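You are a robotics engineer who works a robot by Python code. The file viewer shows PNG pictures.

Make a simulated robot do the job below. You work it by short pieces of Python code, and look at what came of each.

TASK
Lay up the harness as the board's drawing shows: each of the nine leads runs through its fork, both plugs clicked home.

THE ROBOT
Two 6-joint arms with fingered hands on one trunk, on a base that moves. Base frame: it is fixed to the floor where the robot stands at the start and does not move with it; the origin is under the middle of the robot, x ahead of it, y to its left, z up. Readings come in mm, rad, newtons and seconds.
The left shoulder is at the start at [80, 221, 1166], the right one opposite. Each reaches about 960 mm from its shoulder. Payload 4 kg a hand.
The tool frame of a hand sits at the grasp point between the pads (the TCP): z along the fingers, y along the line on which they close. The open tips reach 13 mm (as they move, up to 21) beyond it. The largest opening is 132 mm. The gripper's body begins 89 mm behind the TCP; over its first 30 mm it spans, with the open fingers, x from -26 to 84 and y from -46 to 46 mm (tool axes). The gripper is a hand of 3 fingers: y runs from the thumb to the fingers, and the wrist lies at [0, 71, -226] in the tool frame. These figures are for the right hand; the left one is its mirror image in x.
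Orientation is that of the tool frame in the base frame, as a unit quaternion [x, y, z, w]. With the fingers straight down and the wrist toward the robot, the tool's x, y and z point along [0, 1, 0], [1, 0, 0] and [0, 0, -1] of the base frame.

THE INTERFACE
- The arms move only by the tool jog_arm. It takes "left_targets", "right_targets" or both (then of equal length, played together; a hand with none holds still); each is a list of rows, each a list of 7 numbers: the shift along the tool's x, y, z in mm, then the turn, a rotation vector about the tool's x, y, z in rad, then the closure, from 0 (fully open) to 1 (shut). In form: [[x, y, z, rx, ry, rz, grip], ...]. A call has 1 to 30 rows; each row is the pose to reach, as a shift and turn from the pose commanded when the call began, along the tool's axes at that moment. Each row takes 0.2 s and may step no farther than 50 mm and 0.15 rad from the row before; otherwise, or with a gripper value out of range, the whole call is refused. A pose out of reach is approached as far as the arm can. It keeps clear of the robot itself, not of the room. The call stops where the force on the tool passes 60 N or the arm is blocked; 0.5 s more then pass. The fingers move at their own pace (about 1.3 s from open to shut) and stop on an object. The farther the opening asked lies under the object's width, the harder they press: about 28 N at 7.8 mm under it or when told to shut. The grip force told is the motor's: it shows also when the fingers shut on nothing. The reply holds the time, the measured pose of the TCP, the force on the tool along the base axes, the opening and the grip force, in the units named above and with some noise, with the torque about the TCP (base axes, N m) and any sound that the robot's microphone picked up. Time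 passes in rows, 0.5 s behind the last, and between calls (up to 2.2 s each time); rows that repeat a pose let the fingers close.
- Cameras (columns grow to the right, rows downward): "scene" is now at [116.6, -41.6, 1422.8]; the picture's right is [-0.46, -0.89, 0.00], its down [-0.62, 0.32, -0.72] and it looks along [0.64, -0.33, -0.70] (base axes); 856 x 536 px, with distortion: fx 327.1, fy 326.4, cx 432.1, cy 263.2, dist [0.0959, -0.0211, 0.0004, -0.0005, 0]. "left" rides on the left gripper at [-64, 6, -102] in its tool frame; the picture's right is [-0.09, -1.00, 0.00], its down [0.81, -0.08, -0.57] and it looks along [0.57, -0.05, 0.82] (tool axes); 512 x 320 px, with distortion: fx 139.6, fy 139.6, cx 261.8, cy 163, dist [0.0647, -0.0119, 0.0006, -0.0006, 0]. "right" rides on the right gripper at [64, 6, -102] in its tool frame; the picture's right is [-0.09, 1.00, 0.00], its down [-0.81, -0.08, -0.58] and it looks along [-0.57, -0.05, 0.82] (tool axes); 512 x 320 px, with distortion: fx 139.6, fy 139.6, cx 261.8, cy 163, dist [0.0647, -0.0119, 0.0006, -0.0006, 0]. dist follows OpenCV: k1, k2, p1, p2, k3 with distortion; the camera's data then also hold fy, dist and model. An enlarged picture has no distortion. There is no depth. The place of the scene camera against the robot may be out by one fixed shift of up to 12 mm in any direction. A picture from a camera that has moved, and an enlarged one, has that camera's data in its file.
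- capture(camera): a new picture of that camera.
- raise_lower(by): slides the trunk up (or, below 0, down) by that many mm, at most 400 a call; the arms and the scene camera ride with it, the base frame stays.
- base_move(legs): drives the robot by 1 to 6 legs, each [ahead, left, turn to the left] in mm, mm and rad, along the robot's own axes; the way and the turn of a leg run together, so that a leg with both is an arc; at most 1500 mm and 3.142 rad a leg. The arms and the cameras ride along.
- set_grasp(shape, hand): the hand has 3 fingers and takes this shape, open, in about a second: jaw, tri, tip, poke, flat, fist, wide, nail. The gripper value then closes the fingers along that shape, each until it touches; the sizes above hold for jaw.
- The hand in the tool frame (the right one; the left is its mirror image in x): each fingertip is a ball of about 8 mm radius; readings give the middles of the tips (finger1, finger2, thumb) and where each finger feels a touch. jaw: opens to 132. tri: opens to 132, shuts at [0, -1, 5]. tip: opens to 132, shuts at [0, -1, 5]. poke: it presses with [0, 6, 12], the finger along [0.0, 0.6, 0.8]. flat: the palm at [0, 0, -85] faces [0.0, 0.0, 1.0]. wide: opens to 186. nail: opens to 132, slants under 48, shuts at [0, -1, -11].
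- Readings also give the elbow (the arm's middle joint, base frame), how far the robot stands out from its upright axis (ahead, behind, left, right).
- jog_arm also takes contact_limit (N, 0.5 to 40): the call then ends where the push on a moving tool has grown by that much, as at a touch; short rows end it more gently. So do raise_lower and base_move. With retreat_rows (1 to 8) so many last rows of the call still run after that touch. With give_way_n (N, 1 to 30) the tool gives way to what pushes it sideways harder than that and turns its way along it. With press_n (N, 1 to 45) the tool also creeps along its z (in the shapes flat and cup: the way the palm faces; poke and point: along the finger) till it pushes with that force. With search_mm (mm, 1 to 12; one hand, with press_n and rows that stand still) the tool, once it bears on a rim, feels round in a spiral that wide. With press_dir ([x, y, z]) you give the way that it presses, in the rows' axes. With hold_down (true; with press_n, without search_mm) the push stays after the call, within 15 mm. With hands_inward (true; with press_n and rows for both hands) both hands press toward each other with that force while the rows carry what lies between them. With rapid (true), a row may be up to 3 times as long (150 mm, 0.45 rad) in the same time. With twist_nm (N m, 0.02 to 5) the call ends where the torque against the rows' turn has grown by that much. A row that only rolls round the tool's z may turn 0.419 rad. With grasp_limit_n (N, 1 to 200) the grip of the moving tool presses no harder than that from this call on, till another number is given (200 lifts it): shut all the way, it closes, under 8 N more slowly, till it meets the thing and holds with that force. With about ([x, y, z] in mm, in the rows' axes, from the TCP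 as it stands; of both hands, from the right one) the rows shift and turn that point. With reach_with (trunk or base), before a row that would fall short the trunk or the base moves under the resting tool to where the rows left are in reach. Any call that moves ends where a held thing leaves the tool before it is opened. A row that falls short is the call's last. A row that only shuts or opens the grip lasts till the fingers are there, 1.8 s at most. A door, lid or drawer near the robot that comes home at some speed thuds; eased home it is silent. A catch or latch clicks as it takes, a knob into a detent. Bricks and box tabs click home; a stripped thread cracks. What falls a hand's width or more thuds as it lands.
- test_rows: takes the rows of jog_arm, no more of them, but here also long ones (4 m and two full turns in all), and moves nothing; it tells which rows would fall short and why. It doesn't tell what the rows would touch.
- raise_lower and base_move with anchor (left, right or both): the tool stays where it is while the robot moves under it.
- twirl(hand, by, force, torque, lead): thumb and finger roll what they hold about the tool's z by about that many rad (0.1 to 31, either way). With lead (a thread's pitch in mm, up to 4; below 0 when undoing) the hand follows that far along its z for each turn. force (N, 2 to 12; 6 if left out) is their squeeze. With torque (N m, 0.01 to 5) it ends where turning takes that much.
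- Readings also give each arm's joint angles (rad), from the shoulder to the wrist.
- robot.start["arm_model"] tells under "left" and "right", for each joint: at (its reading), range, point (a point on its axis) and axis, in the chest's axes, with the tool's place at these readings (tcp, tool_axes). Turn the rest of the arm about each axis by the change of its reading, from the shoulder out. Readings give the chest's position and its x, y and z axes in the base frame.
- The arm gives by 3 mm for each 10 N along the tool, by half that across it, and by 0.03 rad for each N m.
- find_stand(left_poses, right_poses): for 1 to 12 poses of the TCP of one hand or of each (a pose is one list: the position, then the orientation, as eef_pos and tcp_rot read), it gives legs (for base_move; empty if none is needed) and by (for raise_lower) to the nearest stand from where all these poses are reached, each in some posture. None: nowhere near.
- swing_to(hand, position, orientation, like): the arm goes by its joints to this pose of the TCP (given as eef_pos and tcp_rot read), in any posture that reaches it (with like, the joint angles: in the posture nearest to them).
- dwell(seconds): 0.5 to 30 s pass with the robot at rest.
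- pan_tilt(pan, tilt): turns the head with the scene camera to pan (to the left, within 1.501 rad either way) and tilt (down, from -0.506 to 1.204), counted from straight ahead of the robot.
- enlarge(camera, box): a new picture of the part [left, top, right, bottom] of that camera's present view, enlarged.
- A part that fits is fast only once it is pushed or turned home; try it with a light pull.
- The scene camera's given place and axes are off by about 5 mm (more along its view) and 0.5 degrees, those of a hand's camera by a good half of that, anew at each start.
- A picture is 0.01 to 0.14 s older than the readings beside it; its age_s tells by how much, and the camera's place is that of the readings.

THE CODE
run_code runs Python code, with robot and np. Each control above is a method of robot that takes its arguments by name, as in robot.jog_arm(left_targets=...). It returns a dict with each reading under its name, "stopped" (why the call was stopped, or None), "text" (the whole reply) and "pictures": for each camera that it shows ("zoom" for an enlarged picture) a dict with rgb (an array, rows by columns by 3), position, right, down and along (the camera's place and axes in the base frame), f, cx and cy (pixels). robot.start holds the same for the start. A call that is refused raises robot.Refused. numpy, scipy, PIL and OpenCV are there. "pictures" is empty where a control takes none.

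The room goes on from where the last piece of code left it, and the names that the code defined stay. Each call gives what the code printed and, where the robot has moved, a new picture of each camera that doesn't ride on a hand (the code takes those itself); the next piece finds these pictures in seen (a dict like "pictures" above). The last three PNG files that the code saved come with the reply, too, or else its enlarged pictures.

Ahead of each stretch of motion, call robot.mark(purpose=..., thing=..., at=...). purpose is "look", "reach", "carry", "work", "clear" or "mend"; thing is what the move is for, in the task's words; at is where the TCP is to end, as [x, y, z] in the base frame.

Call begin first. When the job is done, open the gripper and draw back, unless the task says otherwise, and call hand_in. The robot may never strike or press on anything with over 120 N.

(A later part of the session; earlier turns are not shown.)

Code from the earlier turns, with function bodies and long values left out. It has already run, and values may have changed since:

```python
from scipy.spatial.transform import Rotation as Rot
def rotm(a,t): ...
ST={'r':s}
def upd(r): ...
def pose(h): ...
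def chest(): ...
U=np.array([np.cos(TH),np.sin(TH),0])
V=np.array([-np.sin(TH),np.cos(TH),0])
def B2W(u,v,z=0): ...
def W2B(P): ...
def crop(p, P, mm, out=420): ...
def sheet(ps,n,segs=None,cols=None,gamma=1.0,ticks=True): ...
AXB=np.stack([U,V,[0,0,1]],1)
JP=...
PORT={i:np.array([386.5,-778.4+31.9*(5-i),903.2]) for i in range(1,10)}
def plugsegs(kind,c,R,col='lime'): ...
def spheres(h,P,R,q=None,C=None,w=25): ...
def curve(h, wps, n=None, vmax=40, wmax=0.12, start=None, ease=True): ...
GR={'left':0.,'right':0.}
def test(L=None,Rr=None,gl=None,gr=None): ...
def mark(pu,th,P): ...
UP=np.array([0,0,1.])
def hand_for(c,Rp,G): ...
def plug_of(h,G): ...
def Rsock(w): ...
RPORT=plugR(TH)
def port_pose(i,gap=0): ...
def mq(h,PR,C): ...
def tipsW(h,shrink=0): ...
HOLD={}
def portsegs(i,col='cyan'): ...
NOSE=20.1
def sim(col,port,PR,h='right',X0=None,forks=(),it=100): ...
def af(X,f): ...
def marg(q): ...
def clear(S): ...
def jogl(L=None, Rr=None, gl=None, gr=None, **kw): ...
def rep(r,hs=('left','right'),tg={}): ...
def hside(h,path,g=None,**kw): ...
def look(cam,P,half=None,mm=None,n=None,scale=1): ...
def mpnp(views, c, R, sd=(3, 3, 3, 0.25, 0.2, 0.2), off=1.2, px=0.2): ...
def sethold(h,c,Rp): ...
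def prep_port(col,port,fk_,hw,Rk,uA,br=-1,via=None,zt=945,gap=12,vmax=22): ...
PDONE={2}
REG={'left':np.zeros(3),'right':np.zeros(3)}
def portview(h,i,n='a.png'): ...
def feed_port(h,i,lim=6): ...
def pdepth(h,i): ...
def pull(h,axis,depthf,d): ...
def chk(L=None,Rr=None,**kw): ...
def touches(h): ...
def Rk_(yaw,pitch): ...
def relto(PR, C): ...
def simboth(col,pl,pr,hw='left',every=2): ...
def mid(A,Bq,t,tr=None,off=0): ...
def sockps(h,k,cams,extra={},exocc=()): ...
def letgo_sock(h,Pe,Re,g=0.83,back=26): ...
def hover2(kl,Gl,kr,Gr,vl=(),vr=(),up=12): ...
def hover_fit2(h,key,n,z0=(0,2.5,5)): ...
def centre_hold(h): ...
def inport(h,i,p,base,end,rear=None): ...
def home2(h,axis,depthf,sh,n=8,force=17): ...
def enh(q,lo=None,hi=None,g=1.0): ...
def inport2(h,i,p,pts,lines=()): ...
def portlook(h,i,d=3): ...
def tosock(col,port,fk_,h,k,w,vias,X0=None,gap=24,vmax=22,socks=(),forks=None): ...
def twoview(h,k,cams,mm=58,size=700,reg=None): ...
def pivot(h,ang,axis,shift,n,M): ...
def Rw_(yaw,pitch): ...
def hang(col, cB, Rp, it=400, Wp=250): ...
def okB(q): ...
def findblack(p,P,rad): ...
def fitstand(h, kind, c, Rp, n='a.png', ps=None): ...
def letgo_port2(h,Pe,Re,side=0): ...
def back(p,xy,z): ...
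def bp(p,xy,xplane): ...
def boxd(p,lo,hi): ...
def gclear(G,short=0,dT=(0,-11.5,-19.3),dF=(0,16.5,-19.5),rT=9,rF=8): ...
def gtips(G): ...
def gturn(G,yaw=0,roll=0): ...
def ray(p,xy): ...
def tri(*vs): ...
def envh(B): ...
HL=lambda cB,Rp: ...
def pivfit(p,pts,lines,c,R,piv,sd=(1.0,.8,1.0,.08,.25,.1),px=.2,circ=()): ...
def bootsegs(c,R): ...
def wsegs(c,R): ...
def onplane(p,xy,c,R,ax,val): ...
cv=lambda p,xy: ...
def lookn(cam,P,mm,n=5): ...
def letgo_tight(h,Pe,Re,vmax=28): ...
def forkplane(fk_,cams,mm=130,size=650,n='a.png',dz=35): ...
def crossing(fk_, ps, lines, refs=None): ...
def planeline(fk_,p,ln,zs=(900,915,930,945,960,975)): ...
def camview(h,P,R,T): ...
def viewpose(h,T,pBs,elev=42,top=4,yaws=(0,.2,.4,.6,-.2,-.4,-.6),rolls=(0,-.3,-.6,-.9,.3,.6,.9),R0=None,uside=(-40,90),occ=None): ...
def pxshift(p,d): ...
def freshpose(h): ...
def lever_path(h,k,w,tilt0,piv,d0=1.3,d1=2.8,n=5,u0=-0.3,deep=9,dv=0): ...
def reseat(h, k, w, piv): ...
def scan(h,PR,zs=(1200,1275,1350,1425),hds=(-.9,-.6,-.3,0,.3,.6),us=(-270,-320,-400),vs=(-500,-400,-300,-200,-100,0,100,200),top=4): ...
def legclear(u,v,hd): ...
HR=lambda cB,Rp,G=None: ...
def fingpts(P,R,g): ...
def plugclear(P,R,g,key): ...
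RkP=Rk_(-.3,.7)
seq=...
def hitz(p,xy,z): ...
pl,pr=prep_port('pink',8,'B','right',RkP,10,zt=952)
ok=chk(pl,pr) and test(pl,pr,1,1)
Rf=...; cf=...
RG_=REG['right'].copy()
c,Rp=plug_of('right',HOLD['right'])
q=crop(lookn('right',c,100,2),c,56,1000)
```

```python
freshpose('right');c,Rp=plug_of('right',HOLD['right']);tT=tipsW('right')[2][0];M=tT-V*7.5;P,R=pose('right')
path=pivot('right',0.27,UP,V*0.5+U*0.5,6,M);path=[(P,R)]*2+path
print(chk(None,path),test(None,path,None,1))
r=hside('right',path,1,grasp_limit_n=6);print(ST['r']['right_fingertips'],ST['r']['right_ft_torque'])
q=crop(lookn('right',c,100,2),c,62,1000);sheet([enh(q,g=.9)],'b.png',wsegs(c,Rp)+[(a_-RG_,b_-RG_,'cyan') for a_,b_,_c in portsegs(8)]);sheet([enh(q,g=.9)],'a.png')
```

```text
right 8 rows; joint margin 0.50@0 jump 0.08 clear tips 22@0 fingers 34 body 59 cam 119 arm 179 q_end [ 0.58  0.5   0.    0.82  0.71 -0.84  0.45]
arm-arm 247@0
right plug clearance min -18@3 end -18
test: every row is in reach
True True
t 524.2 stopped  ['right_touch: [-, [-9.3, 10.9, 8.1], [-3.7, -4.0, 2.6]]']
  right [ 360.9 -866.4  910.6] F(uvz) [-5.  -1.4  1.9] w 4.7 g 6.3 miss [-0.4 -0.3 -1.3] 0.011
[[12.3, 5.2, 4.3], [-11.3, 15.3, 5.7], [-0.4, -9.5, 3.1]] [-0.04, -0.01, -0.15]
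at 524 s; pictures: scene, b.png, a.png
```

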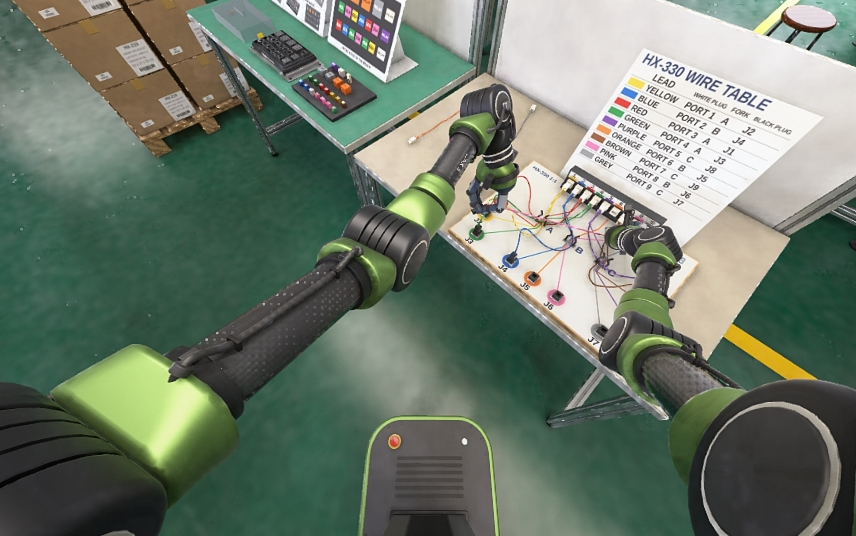

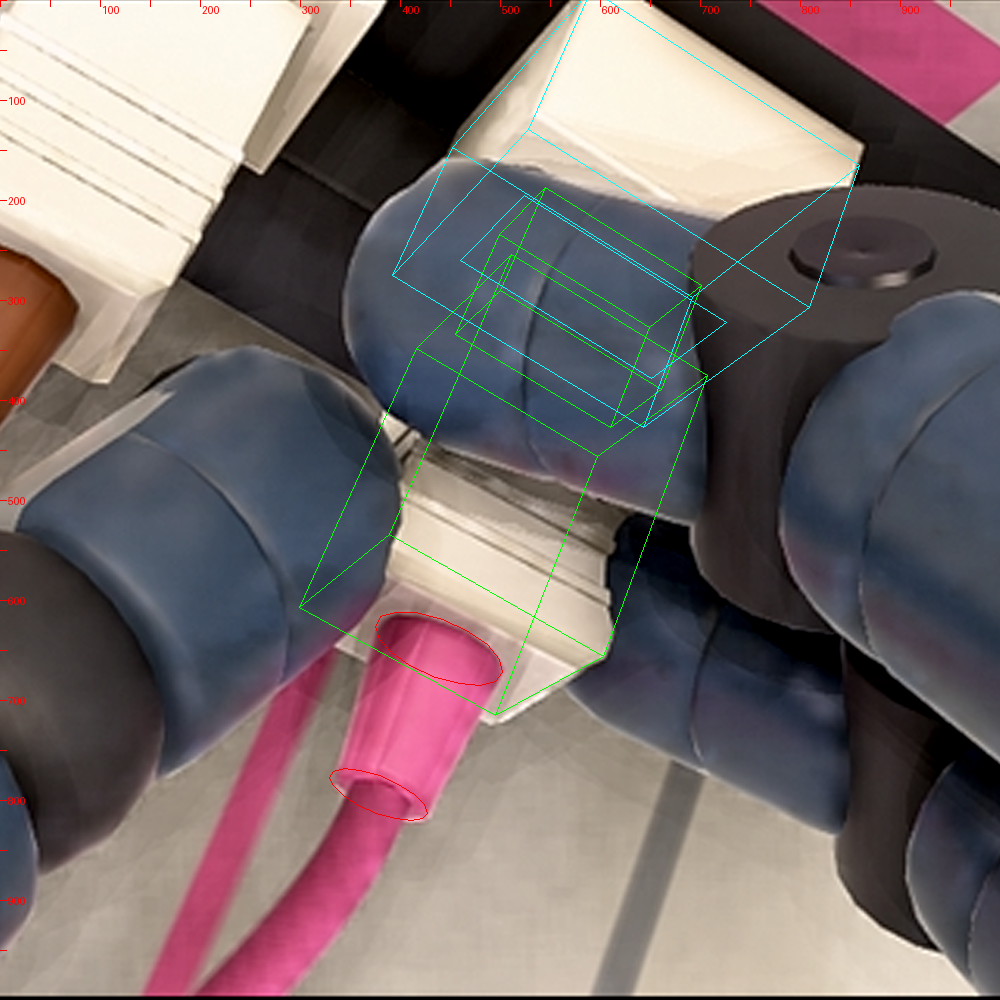

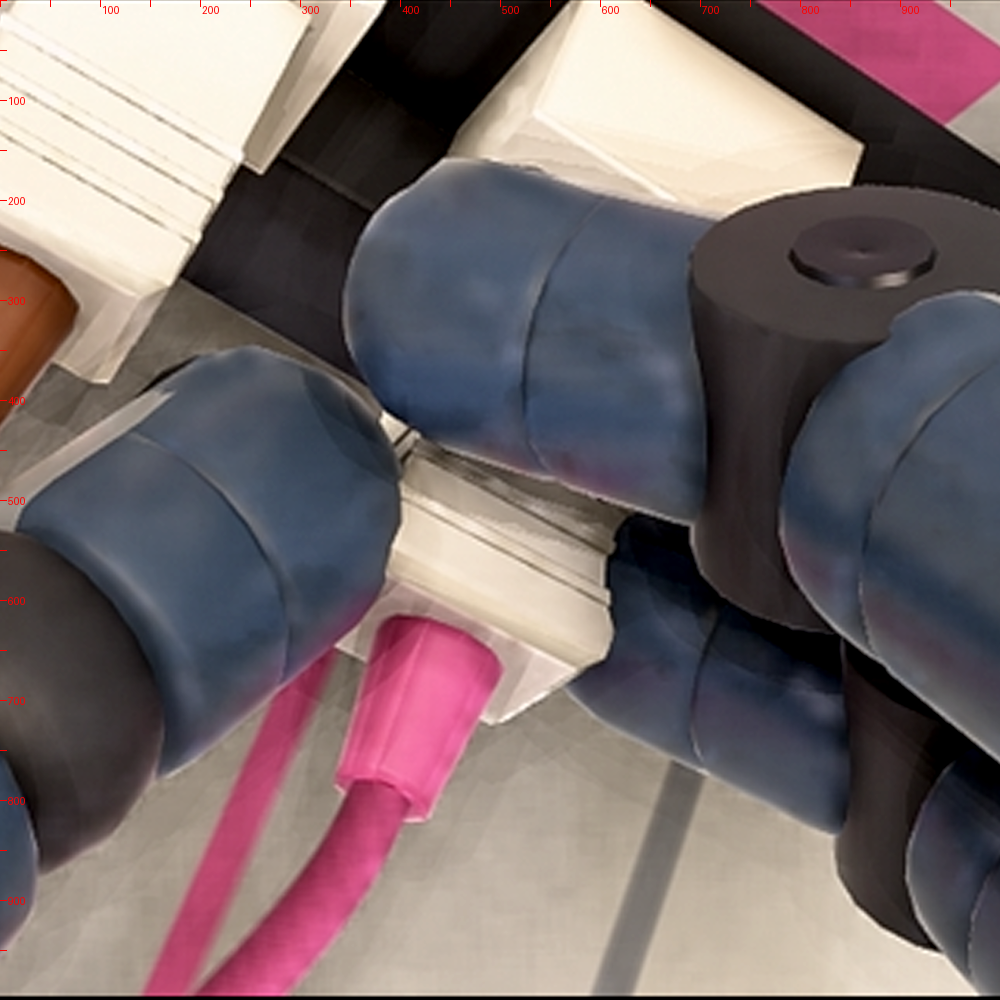

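```python
freshpose('right');sethold('right',c-U*1.0,RPORT);P,R=pose('right')
r=hside('right',[(P+V*.6,R)]*2+[(P+V*1.6,R)]*7,1,press_n=19,press_dir=(R.T@U).tolist(),grasp_limit_n=22);print('depth %.1f'%pdepth('right',8),ST['r']['right_ft_torque'],ST['r']['right_fingertips'])
if 'snap' in r['text'] or 'click' in r['text']:
    f=-np.array(r['right_contact_force'])@U;print(pull('right',U,lambda:round(pdepth('right',8),1),(f+4.0)/1.62))
cP,RP=port_pose(8,-1);q=crop(lookn('right',cP,110,2),cP,66,1000)
sheet([enh(q,g=.8)],'a.png',wsegs(cP-RG_,RP)+[(a_-RG_,b_-RG_,'cyan') for a_,b_,_c in portsegs(8)])
```

```text
tips [[3.1, 11.0, 17.5], [-1.3, -11.0, 5.0], [-8.7, 15.0, 2.6]]
t 528.6 stopped  ['right_mean force: [-18.29, -4.41, 3.9]', 'right_touch: [-, [-8.9, 11.8, 6.8], [-1.9, -1.8, 1.3]]']
  right [ 364.  -866.2  909.6] F(uvz) [-16.9  -8.3   4.3] w 6.1 g 22.5 miss [ 4.  -0.7 -2.4] 0.005
depth 5.8 [-0.09, 0.09, -0.28] [[12.2, -0.5, 0.4], [-11.3, 15.3, 5.7], [0.1, -6.8, 0.9]]
at 529 s; pictures: scene, a.png
```

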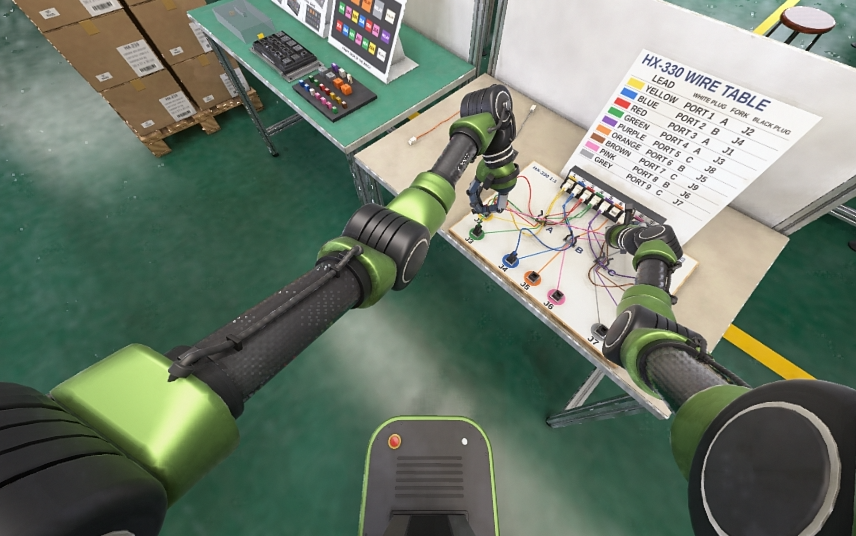

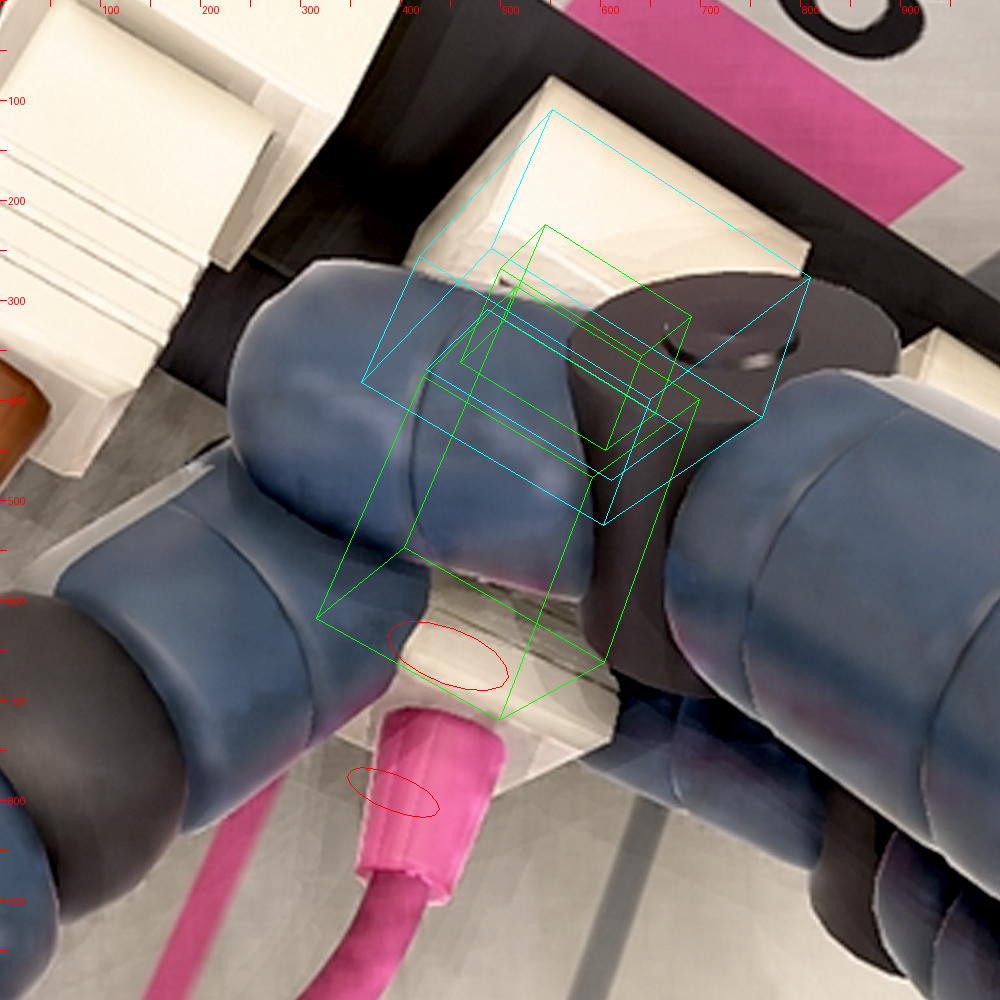

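```python
q2=pxshift(q,(0,-33.5));cP,RP=port_pose(8,9.1-3);cP=cP-RG_
cf,Rf=pivfit(q2,[((-20.5,-0.1,0),(406,886)),((-11,-3.45,2.4),(506,741)),((-9.7,-7.25,7.25),(617,722))],[((-11,6.15,7.14),(-11,-6.25,7.58),[(402,668),(590,745)])],cP,RP,(17,0,0),sd=(3,.3,.3,.04,.12,.25),px=.15)
sheet([enh(q2,g=.9)],'a.png',wsegs(cf,Rf)+[(a_-RG_,b_-RG_,'cyan') for a_,b_,_c in portsegs(8)])
print('depth',(cf+Rf[:,0]*NOSE-B2W(*PORT[8])+RG_)@U,[(Rf.T@(t-cf)).round(1).tolist() for t,_r in tipsW('right')]);print(freshpose('right'))
```

```text
pivot shift [-0.7  0.4  0. ] turn [-0.057, 0.042, 0.091] sd [0.61 0.35 0.3  0.04 0.03 0.01] res [ 0.1 -0.3  0.2  0.4 -0.8  0.5  0.1  0.2]
depth 2.255335229928135 [[2.1, 16.6, 14.9], [1.3, -8.9, 1.5], [-4.5, 15.7, 3.0]]
[3.4 0.1 0.6]
at 531 s; pictures: a.png
```

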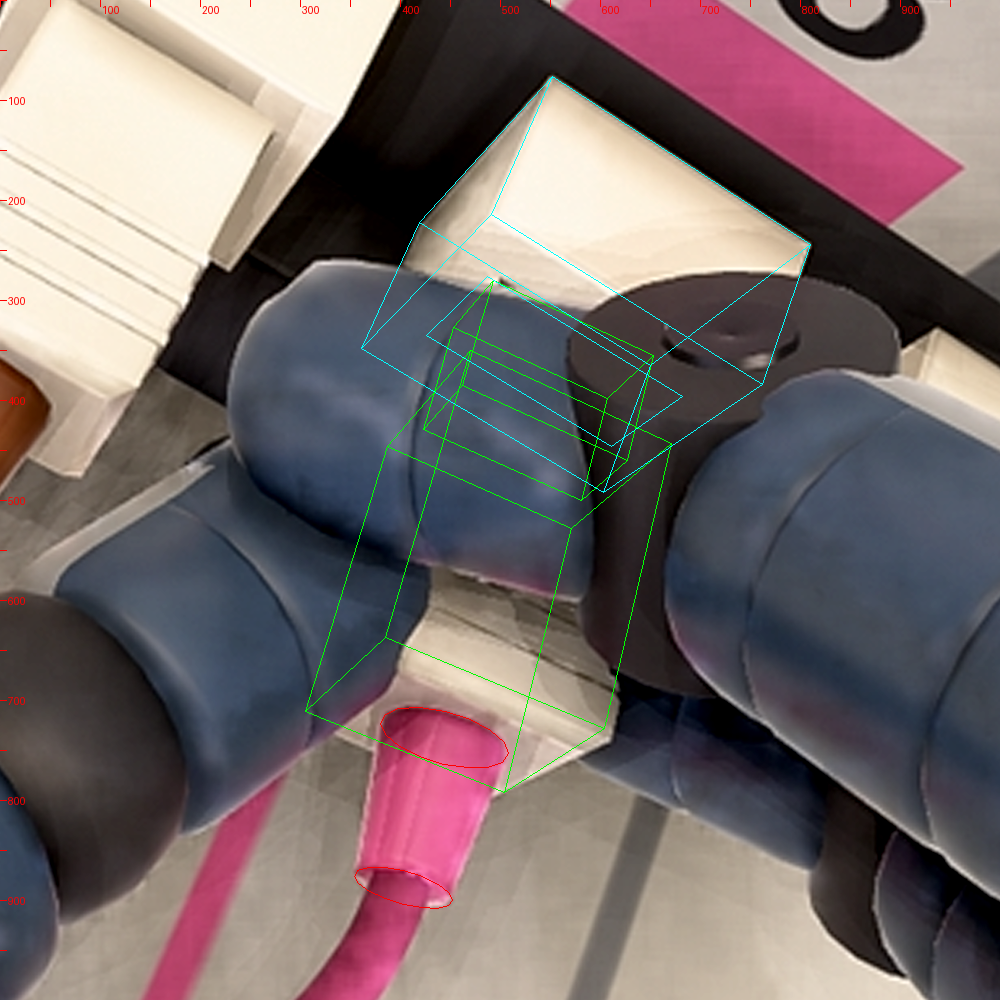

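```python
r=upd(robot.dwell(seconds=0.5));rep(r,['right']);print(ST['r']['right_ft_torque'],ST['r']['right_fingertips'])
cP,RP=port_pose(8,-1);q=crop(lookn('right',cP,110,1),cP,66,1000)
sheet([enh(q,g=.8)],'a.png',wsegs(cP-RG_,RP)+[(a_-RG_,b_-RG_,'cyan') for a_,b_,_c in portsegs(8)])
```

```text
t 531.5 stopped  ['right_mean force: [-12.1, -4.83, 2.48]', 'right_touch: [-, [-8.5, 13.3, 7.2], [-1.4, -2.1, 0.6]]']
  right [ 366.2 -867.8  911.3] F(uvz) [-10.8  -6.6   2.3] w 6.1 g 22.5
[-0.06, 0.08, -0.29] [[12.2, -0.5, 0.4], [-11.7, 16.1, 5.3], [0.1, -6.8, 0.9]]
at 531 s; pictures: scene, a.png
```

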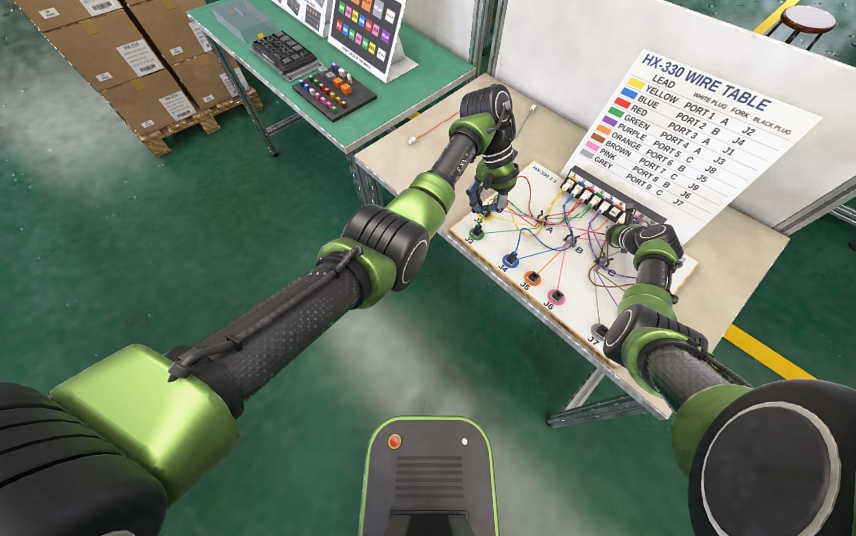

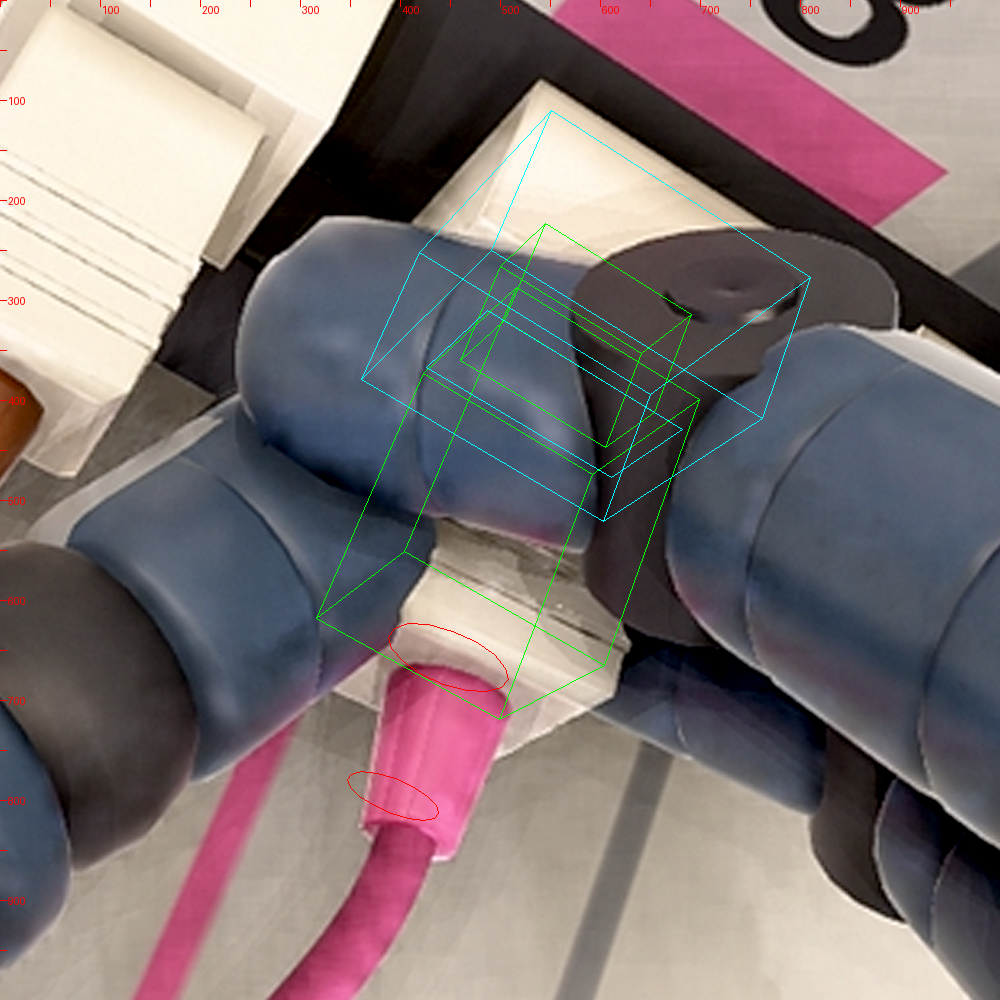

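```python
sethold('right',cP-RG_-U*4.6,RPORT);M=B2W(*PORT[8])-RG_;path=pivot('right',-0.02,UP,V*0.7,3,M);path=path+[path[-1]]*5;P,R=pose('right')
r=hside('right',path,1,press_n=21,press_dir=(R.T@U).tolist());print('depth %.1f'%pdepth('right',8),ST['r']['right_ft_torque'],ST['r']['right_fingertips'])
if 'snap' in r['text'] or 'click' in r['text']:
    f=-np.array(r['right_contact_force'])@U;print(pull('right',U,lambda:round(pdepth('right',8),1),(f+4.0)/1.62))
cP,RP=port_pose(8,-1);q=crop(lookn('right',cP,110,1),cP,66,1000)
sheet([enh(q,g=.8)],'a.png',wsegs(cP-RG_,RP)+[(a_-RG_,b_-RG_,'cyan') for a_,b_,_c in portsegs(8)])
```

```text
tips [[0.2, 14.8, 16.3], [1.1, -12.3, 4.8], [-6.6, 12.6, 4.7]]
t 533.2 stopped  ['right_mean force: [-19.8, -3.95, 4.98]', 'right_touch: [-, [-9.0, 13.1, 7.9], [-2.0, -2.9, 1.0]]', 'heard: snap']
  right [ 371.2 -865.   908.8] F(uvz) [-21.4  -7.6   5.9] w 6.1 g 21.6 miss [ 4.8  1.8 -2.5] 0.008
depth 10.2 [-0.04, 0.13, -0.4] [[12.2, -0.5, 0.4], [-11.7, 16.1, 5.3], [0.1, -6.8, 0.9]]
t 534.4 stopped  ['right_mean force: [3.79, -4.77, -1.78]', 'right_touch: [-, [-9.2, 13.0, 7.5], [-0.6, -0.8, 0.9]]']
  right [ 368.4 -864.8  911.2] F(uvz) [ 5.6 -3.9 -1.5] w 4.7 g 21.9 miss [12.9  0.2  2.4] 0.013
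pull 4.4 N depth 7.6
True
at 535 s; pictures: scene, a.png
```

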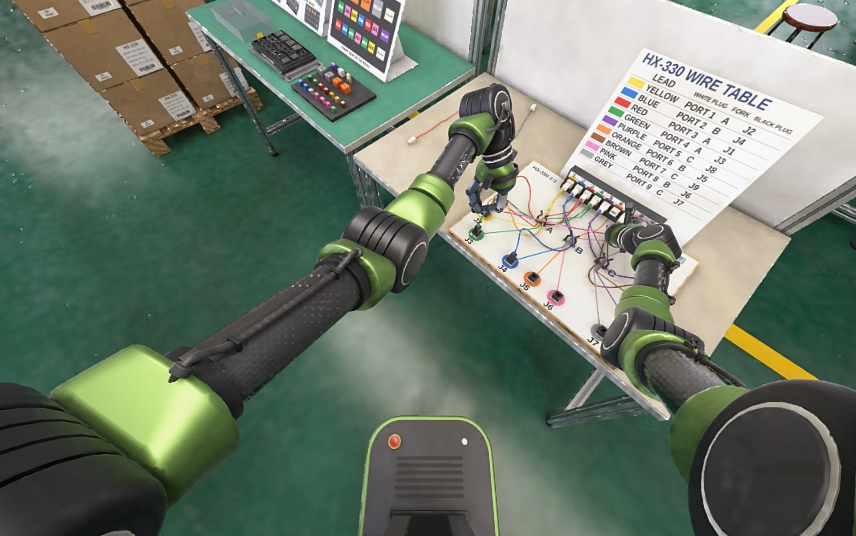

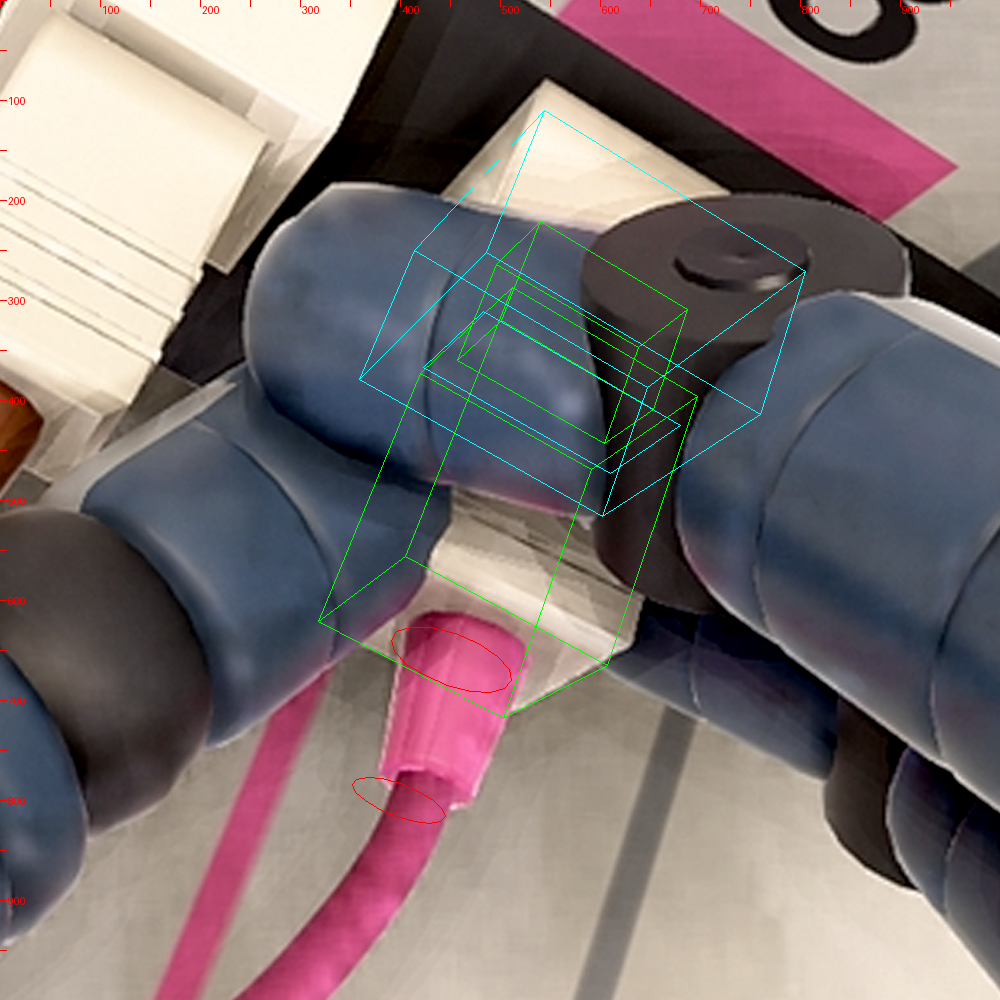

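```python
PDONE.add(8) if isinstance(PDONE,set) else PDONE.append(8)
def viewpose2(h,Ts,pBs,others,elev=44,top=4,yaws=np.arange(-.4,1.3,.2),rolls=np.arange(-.6,1.0,.3),pitches=(0,),uside=(-30,110),zmin=60):
    P,R=pose(h);out=[];C=chest();ho='left' if h=='right' else 'right';So=sum([spheres(ho,*PR,mq(ho,PR,C),C) for PR in others],[]);sx=1 if h=='right' else -1
    Ao=np.array([x[0] for x in So]);ro=np.array([x[1] for x in So])
    OWN=[(np.array(a,float)*[sx,1,1],r_) for a,r_ in(((0,-20,4),12),((0,-32,-18),14),((0,-44,-44),16),((0,-36,-75),18),((12,20,5),11),((-12,20,5),11),((12,35,-16),13),((12,43,-43),15),((-12,43,-43),15),((12,35,-75),16))]
    for pB in pBs:
     for pt in pitches:
      for yw in yaws:
        for rl in rolls:
            R2=rotm([0,0,1],yw*sx)@rotm(V,pt)@R@rotm([0,0,1],rl*sx);P2=B2W(*pB);good=True;info=[]
            for i,T in enumerate(Ts):
                o,px,el,d=camview(h,P2,R2,T);cam=B2W(*o);dd=(T-cam)/np.linalg.norm(T-cam)
                if not(60<px[0]<455 and 40<px[1]<280 and dd@(R2@[-.57*sx,-.05,.82])>0) or (i==0 and not(el<=elev and uside[0]<o[0]-W2B(T)[0]<uside[1])): good=False;break
                if min(np.linalg.norm(np.cross(P2+R2@a-cam,dd))-r_ for a,r_ in OWN)<10: good=False;break
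                info.append((px.tolist(),el,d))
            if not good: continue
            q=mq(h,(P2,R2),C);m=marg(q)
            if m<.15: continue
            S=spheres(h,P2,R2,q,C);aa=min((np.linalg.norm(Ao-a[0],axis=1)-ro-a[1]).min() for a in S)
            if aa<30 or clear(S).min()<zmin: continue
            out.append((round(np.linalg.norm(P2-P)/250+Rot.from_matrix(R.T@R2).magnitude()+info[0][2]/300,2),pB,round(yw,1),round(rl,1),pt,o.tolist(),info,round(m,2),round(aa),(P2,R2)))
    out.sort(key=lambda a:a[0])
    for o in out[:top]: print(o[:-1])
    return [o[-1] for o in out]
oth=[HL(*s) for s in seq[2:]]+[hand_for(B2W(52,-858,900),Rsock(-U)@rotm([0,1,0],.2),HOLD['left'])]
vp=viewpose2('right',[B2W(*JP['J6'])+UP*12,B2W(227,-778.6,895)],[(u,v,z) for u in(150,180,210) for v in(-990,-1020,-1050,-1080) for z in(1000,1020)],oth,elev=46)
```

```text
(np.float64(2.46), (180, -1050, 1000), np.float64(0.4), np.float64(0.3), 0, [129.0, -1063.0, 1108.0], [([68.0, 176.0], 43, 301), ([145.0, 78.0], 35, 369)], np.float64(0.28), 150)
(np.float64(2.5), (180, -1020, 1000), np.float64(0.6), np.float64(0.3), 0, [133.0, -1043.0, 1108.0], [([100.0, 159.0], 46, 289), ([183.0, 77.0], 37, 353)], np.float64(0.15), 134)
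(np.float64(2.54), (180, -1050, 1020), np.float64(0.4), np.float64(0.3), 0, [129.0, -1063.0, 1128.0], [([84.0, 180.0], 46, 315), ([151.0, 87.0], 38, 381)], np.float64(0.24), 157)
(np.float64(2.63), (150, -1080, 1020), np.float64(0.2), np.float64(0.3), 0, [97.0, -1083.0, 1128.0], [([72.0, 184.0], 45, 322), ([121.0, 85.0], 35, 405)], np.float64(0.29), 154)
at 535 s; pictures: none, as the robot has not moved
```

```python
Pe,Re=vp[2];mark('clear','pink white plug',Pe)
def letgo_tight(h,Pe,Re,vmax=28,lift=45):
    P,R=pose(h);t=ST['r'][h+'_fingertips'];f=t[1] if abs(t[1][1])>abs(t[0][1]) else t[0];dy=(f[1]+t[2][1])/2+0.5;y=R[:,1]*dy
    F=np.array(ST['r'][h+'_contact_force']);P=P+np.clip((F@U)/1.9,-5,5)*U;print('side shift %.1f'%dy)
    S=(P+y-U*13+UP*6,R)
    path=[(P+y*.5-U*2,R),(P+y*.85-U*4.5,R),(P+y-U*8+UP*1,R),S]+curve(h,[(P+y+UP*34-U*24,R),mid((P,R),(Pe,Re),.5,.45,UP*lift),(Pe,Re)],vmax=vmax,start=S)
    GR[h]=0.83;HOLD.pop(h,None)
    if chk(*((path,None) if h=='left' else (None,path))): return hside(h,path,[0.96,0.935,0.905,0.9,0.89,0.87]+[0.83]*(len(path)-6))
letgo_tight('right',Pe,Re,lift=55)
ps=forkplane('B',('scene','right'),mm=150,dz=45)
sheet([crop(look(cm,B2W(370,-850,903),mm=240),B2W(370,-850,903),150,650) for cm in('scene','right')],'b.png')
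```

```text
side shift 5.5
right 17 rows; joint margin 0.24@16 jump 0.12 clear tips 1@0 fingers 34 body 38 cam 120 arm 180 q_end [ 1.14  0.03  0.    1.74  0.99 -1.76  0.32]
arm-arm 277@5
t 538.7 stopped  []
  right [  178.  -1050.   1022.1] F(uvz) [-0.1 -0.  -0.2] w 22.4 g 0.1 miss [-2.  -0.   2.1] 0.01
at 539 s; pictures: scene, a.png, b.png
```

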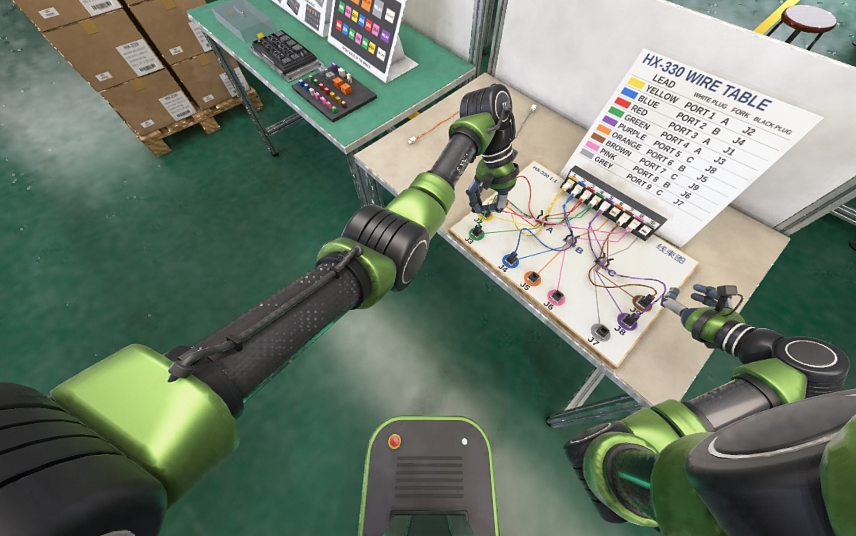

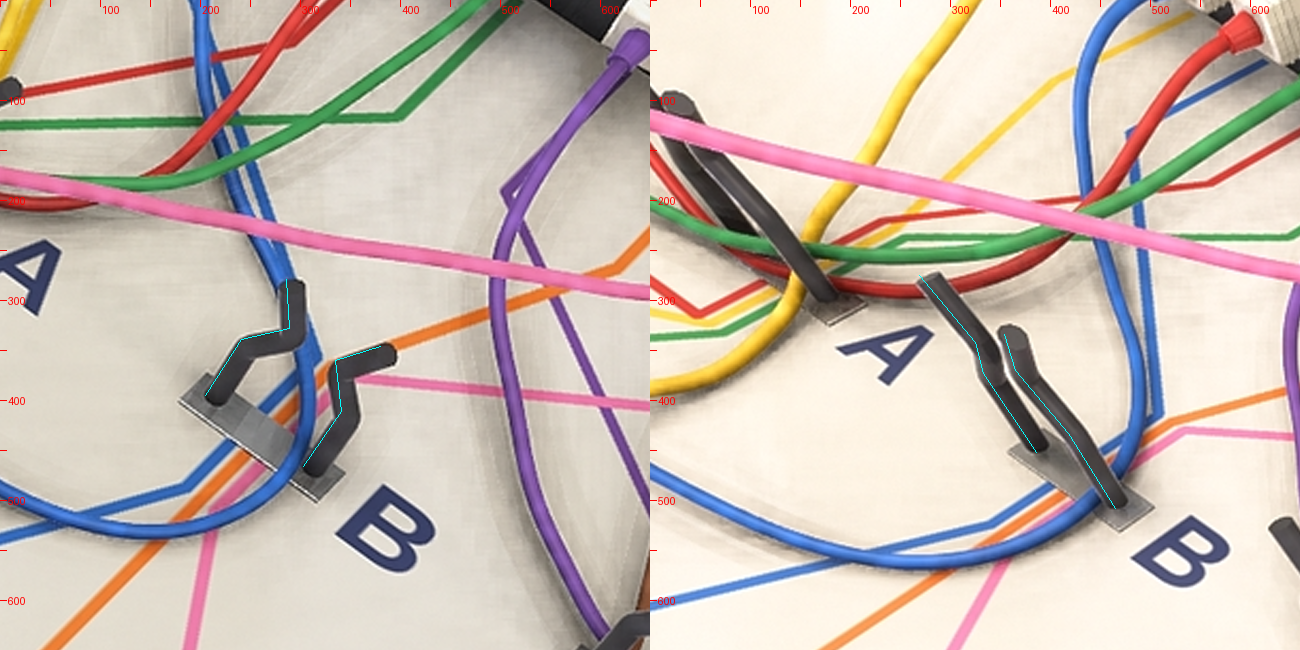

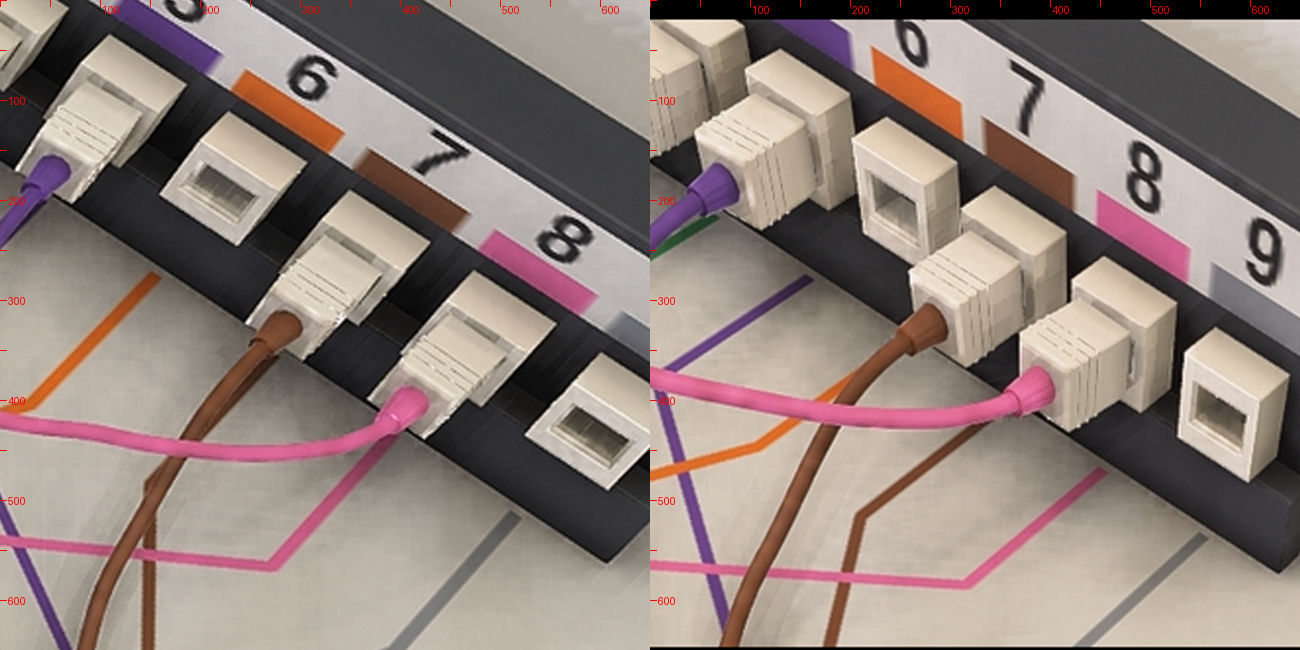

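```python
crossing('B',ps,[[(300,238),(450,265)],[(170,162),(300,190)]],refs=[[(292,289),(388,354)],[(281,281),(361,334)]])
planeline('B',ps[0],[(300,238),(450,265)]);planeline('B',ps[1],[(170,162),(300,190)])
X=sim('pink',8,pose('left'),'left',None,(),it=300);print(af(X,'B'),W2B(plug_of('left',HOLD['left'])[0]))
ck,Rk0=plug_of('left',HOLD['left']);sheet([crop(look('scene',ck,mm=120),ck,70,500),crop(look('left',ck,mm=90),ck,60,500),crop(look('right',ck,mm=120),ck,70,500)],'a.png',plugsegs('k',ck,Rk0),gamma=.7)
```

```text
dv -4.5 z 947.8 slant 48 slope 11 plane angle 12
[(900, 66.6), (915, 44.5), (930, 22.5), (945, 0.4), (960, -21.7), (975, -43.8)]
[(900, 125.6), (915, 87.2), (930, 48.7), (945, 10.2), (960, -28.2), (975, -66.7)]
(-1.8, 956.8, 42.0) [  -5.36 -592.23 1072.03]
at 539 s; pictures: a.png
```

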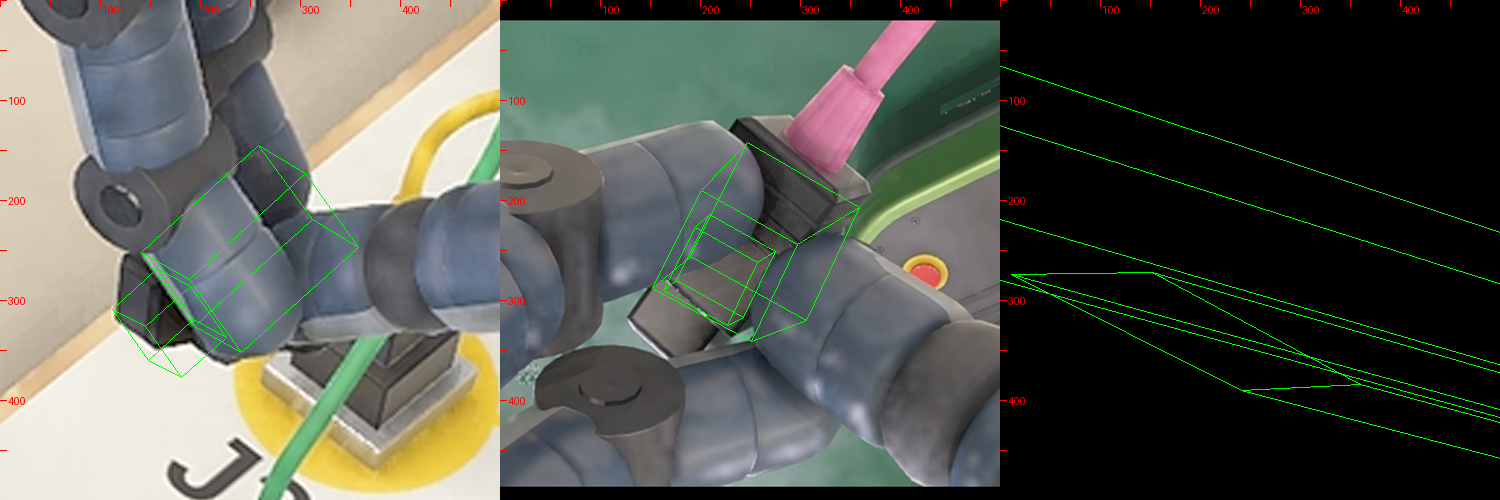

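```python
qk=crop(lookn('left',ck,90,3),ck,50,800);qs=crop(lookn('scene',ck,110,3),ck,60,800);sheet([enh(qk,g=.6),enh(qs,g=.6)],'a.png');touches('left');print(ST['r']['left_fingertips'],ST['r']['left_grasp_force'])
```

```text
left contacts on plug [[1.7, -8.1, -2.6]]
[[-11.9, 10.8, 5.7], [12.2, -0.8, -0.1], [0.1, -5.9, 0.4]] 22.1
at 539 s; pictures: a.png
```

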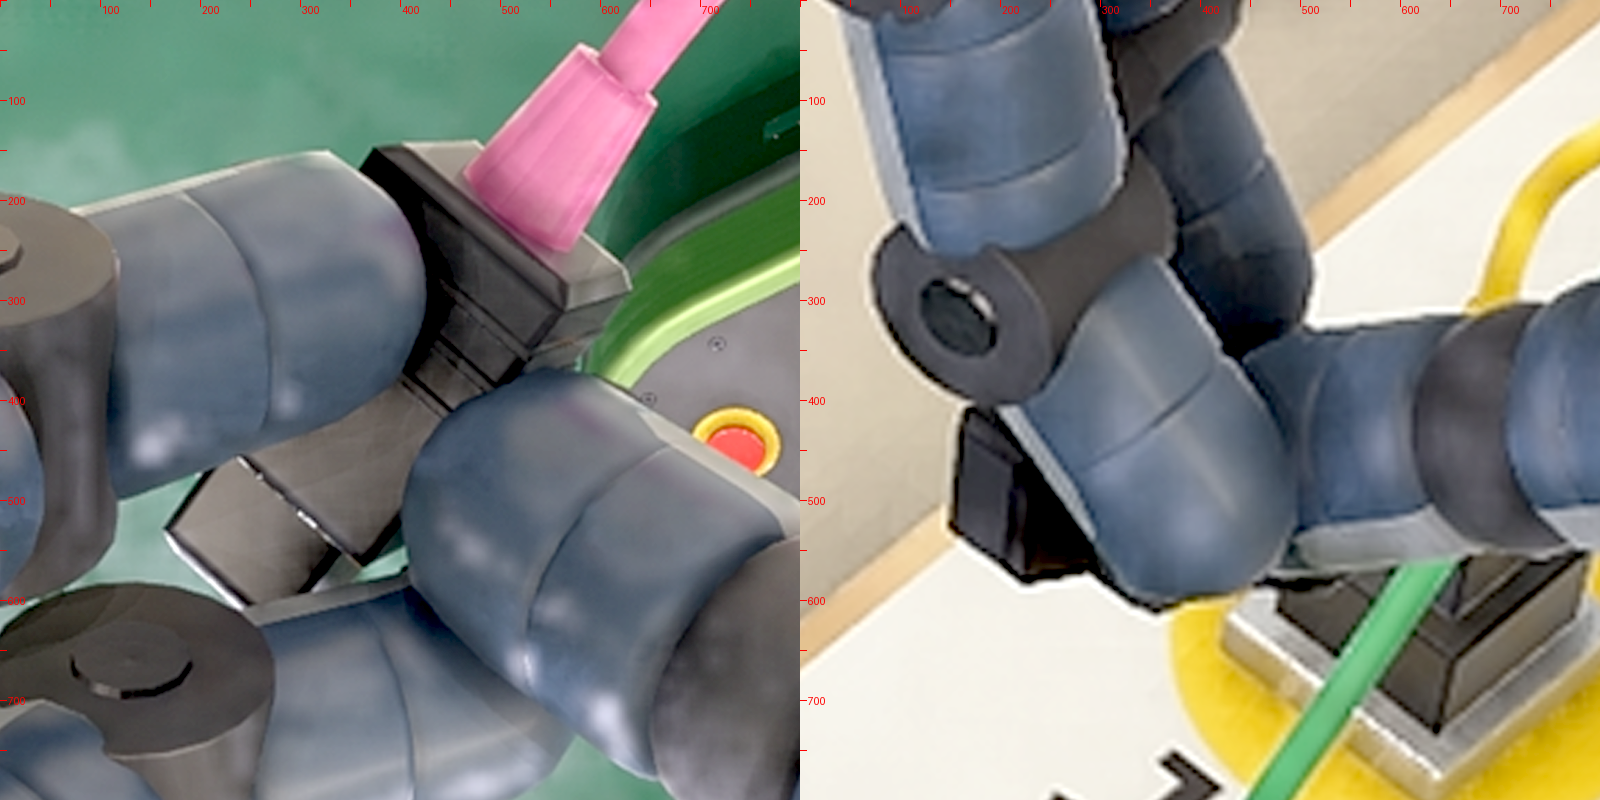

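```python
print([l for l in ST['r']['text'].split('\n') if l.startswith('left')])
M=ck+Rk0@[-6,0,5];Rq=Rk0@rotm([0,1,0],-.75);cq=M-Rq@[-6,0,8]
cf,Rf=mpnp([(qk,[((-10,-7.25,7.25),(374,150)),((-10,7.25,7.25),(560,310)),((11,7.25,7.25),(361,567)),((19.8,-5,5),(165,530)),((19.8,5,5),(250,607)),((-10,7.25,-7.25),(631,285)),((-10.5,-7.25,-7.25),(478,141)),((-20.5,0,0),(620,68))],[((11,-7,7.25),(11,7,7.25),[(240,455)])])],cq,Rq,sd=(5,5,5,.5,.5,.5))
sheet([enh(qk,g=.6),enh(qs,g=.6)],'a.png',plugsegs('k',cf,Rf));print(Rot.from_matrix(Rk0.T@Rf).as_rotvec().round(2),[(Rf.T@(t-cf)).round(1).tolist() for t,_r in tipsW('left')],W2B(cf),(AXB.T@Rf).round(2))
```

```text
['left_eef_pos: [335.2, -501.8, 1079.5]', 'left_tcp_rot: [0.008, 0.997, 0.066, -0.037]', 'left_contact_force: [1.0, 0.4, 0.0]', 'left_ft_torque: [0.0, 0.02, 0.02]', 'left_grip_width: 4.0', 'left_grasp_force: 22.1', 'left_shape: tip', 'left_fingertips: [[-11.9, 10.8, 5.7], [12.2, -0.8, -0.1], [0.1, -5.9, 0.4]]', 'left_touch: [[-8.3, 9.5, 14.4], -, -]', 'left_joint angles: [-0.501, 0.948, 0.0, 0.738, -2.576, 1.819, -1.614]', 'left_elbow: [9.1, -514.2, 1312.9]']
pnp d [-7.  -0.3 -4. ] [0.444, -0.142, -0.052] off [] sd [0.38 0.16 0.66 0.01 0.01 0.01] res [ 0.3 -0.2 -0.1 -0.1 -0.3 -0.1 -0.1 -0.2  1.3  1.5  0.2  0.1 -0.2 -0.4 -0.2  0.9 -0. ]
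[ 0.45 -0.88  0.12] [[0.1, -4.6, 13.3], [15.6, 17.0, 6.5], [2.6, 15.7, 7.4]] [  -3.63 -592.45 1067.69] [[-0.91 -0.26  0.31]
 [ 0.37 -0.86  0.34]
 [ 0.18  0.43  0.89]]
at 539 s; pictures: a.png
```

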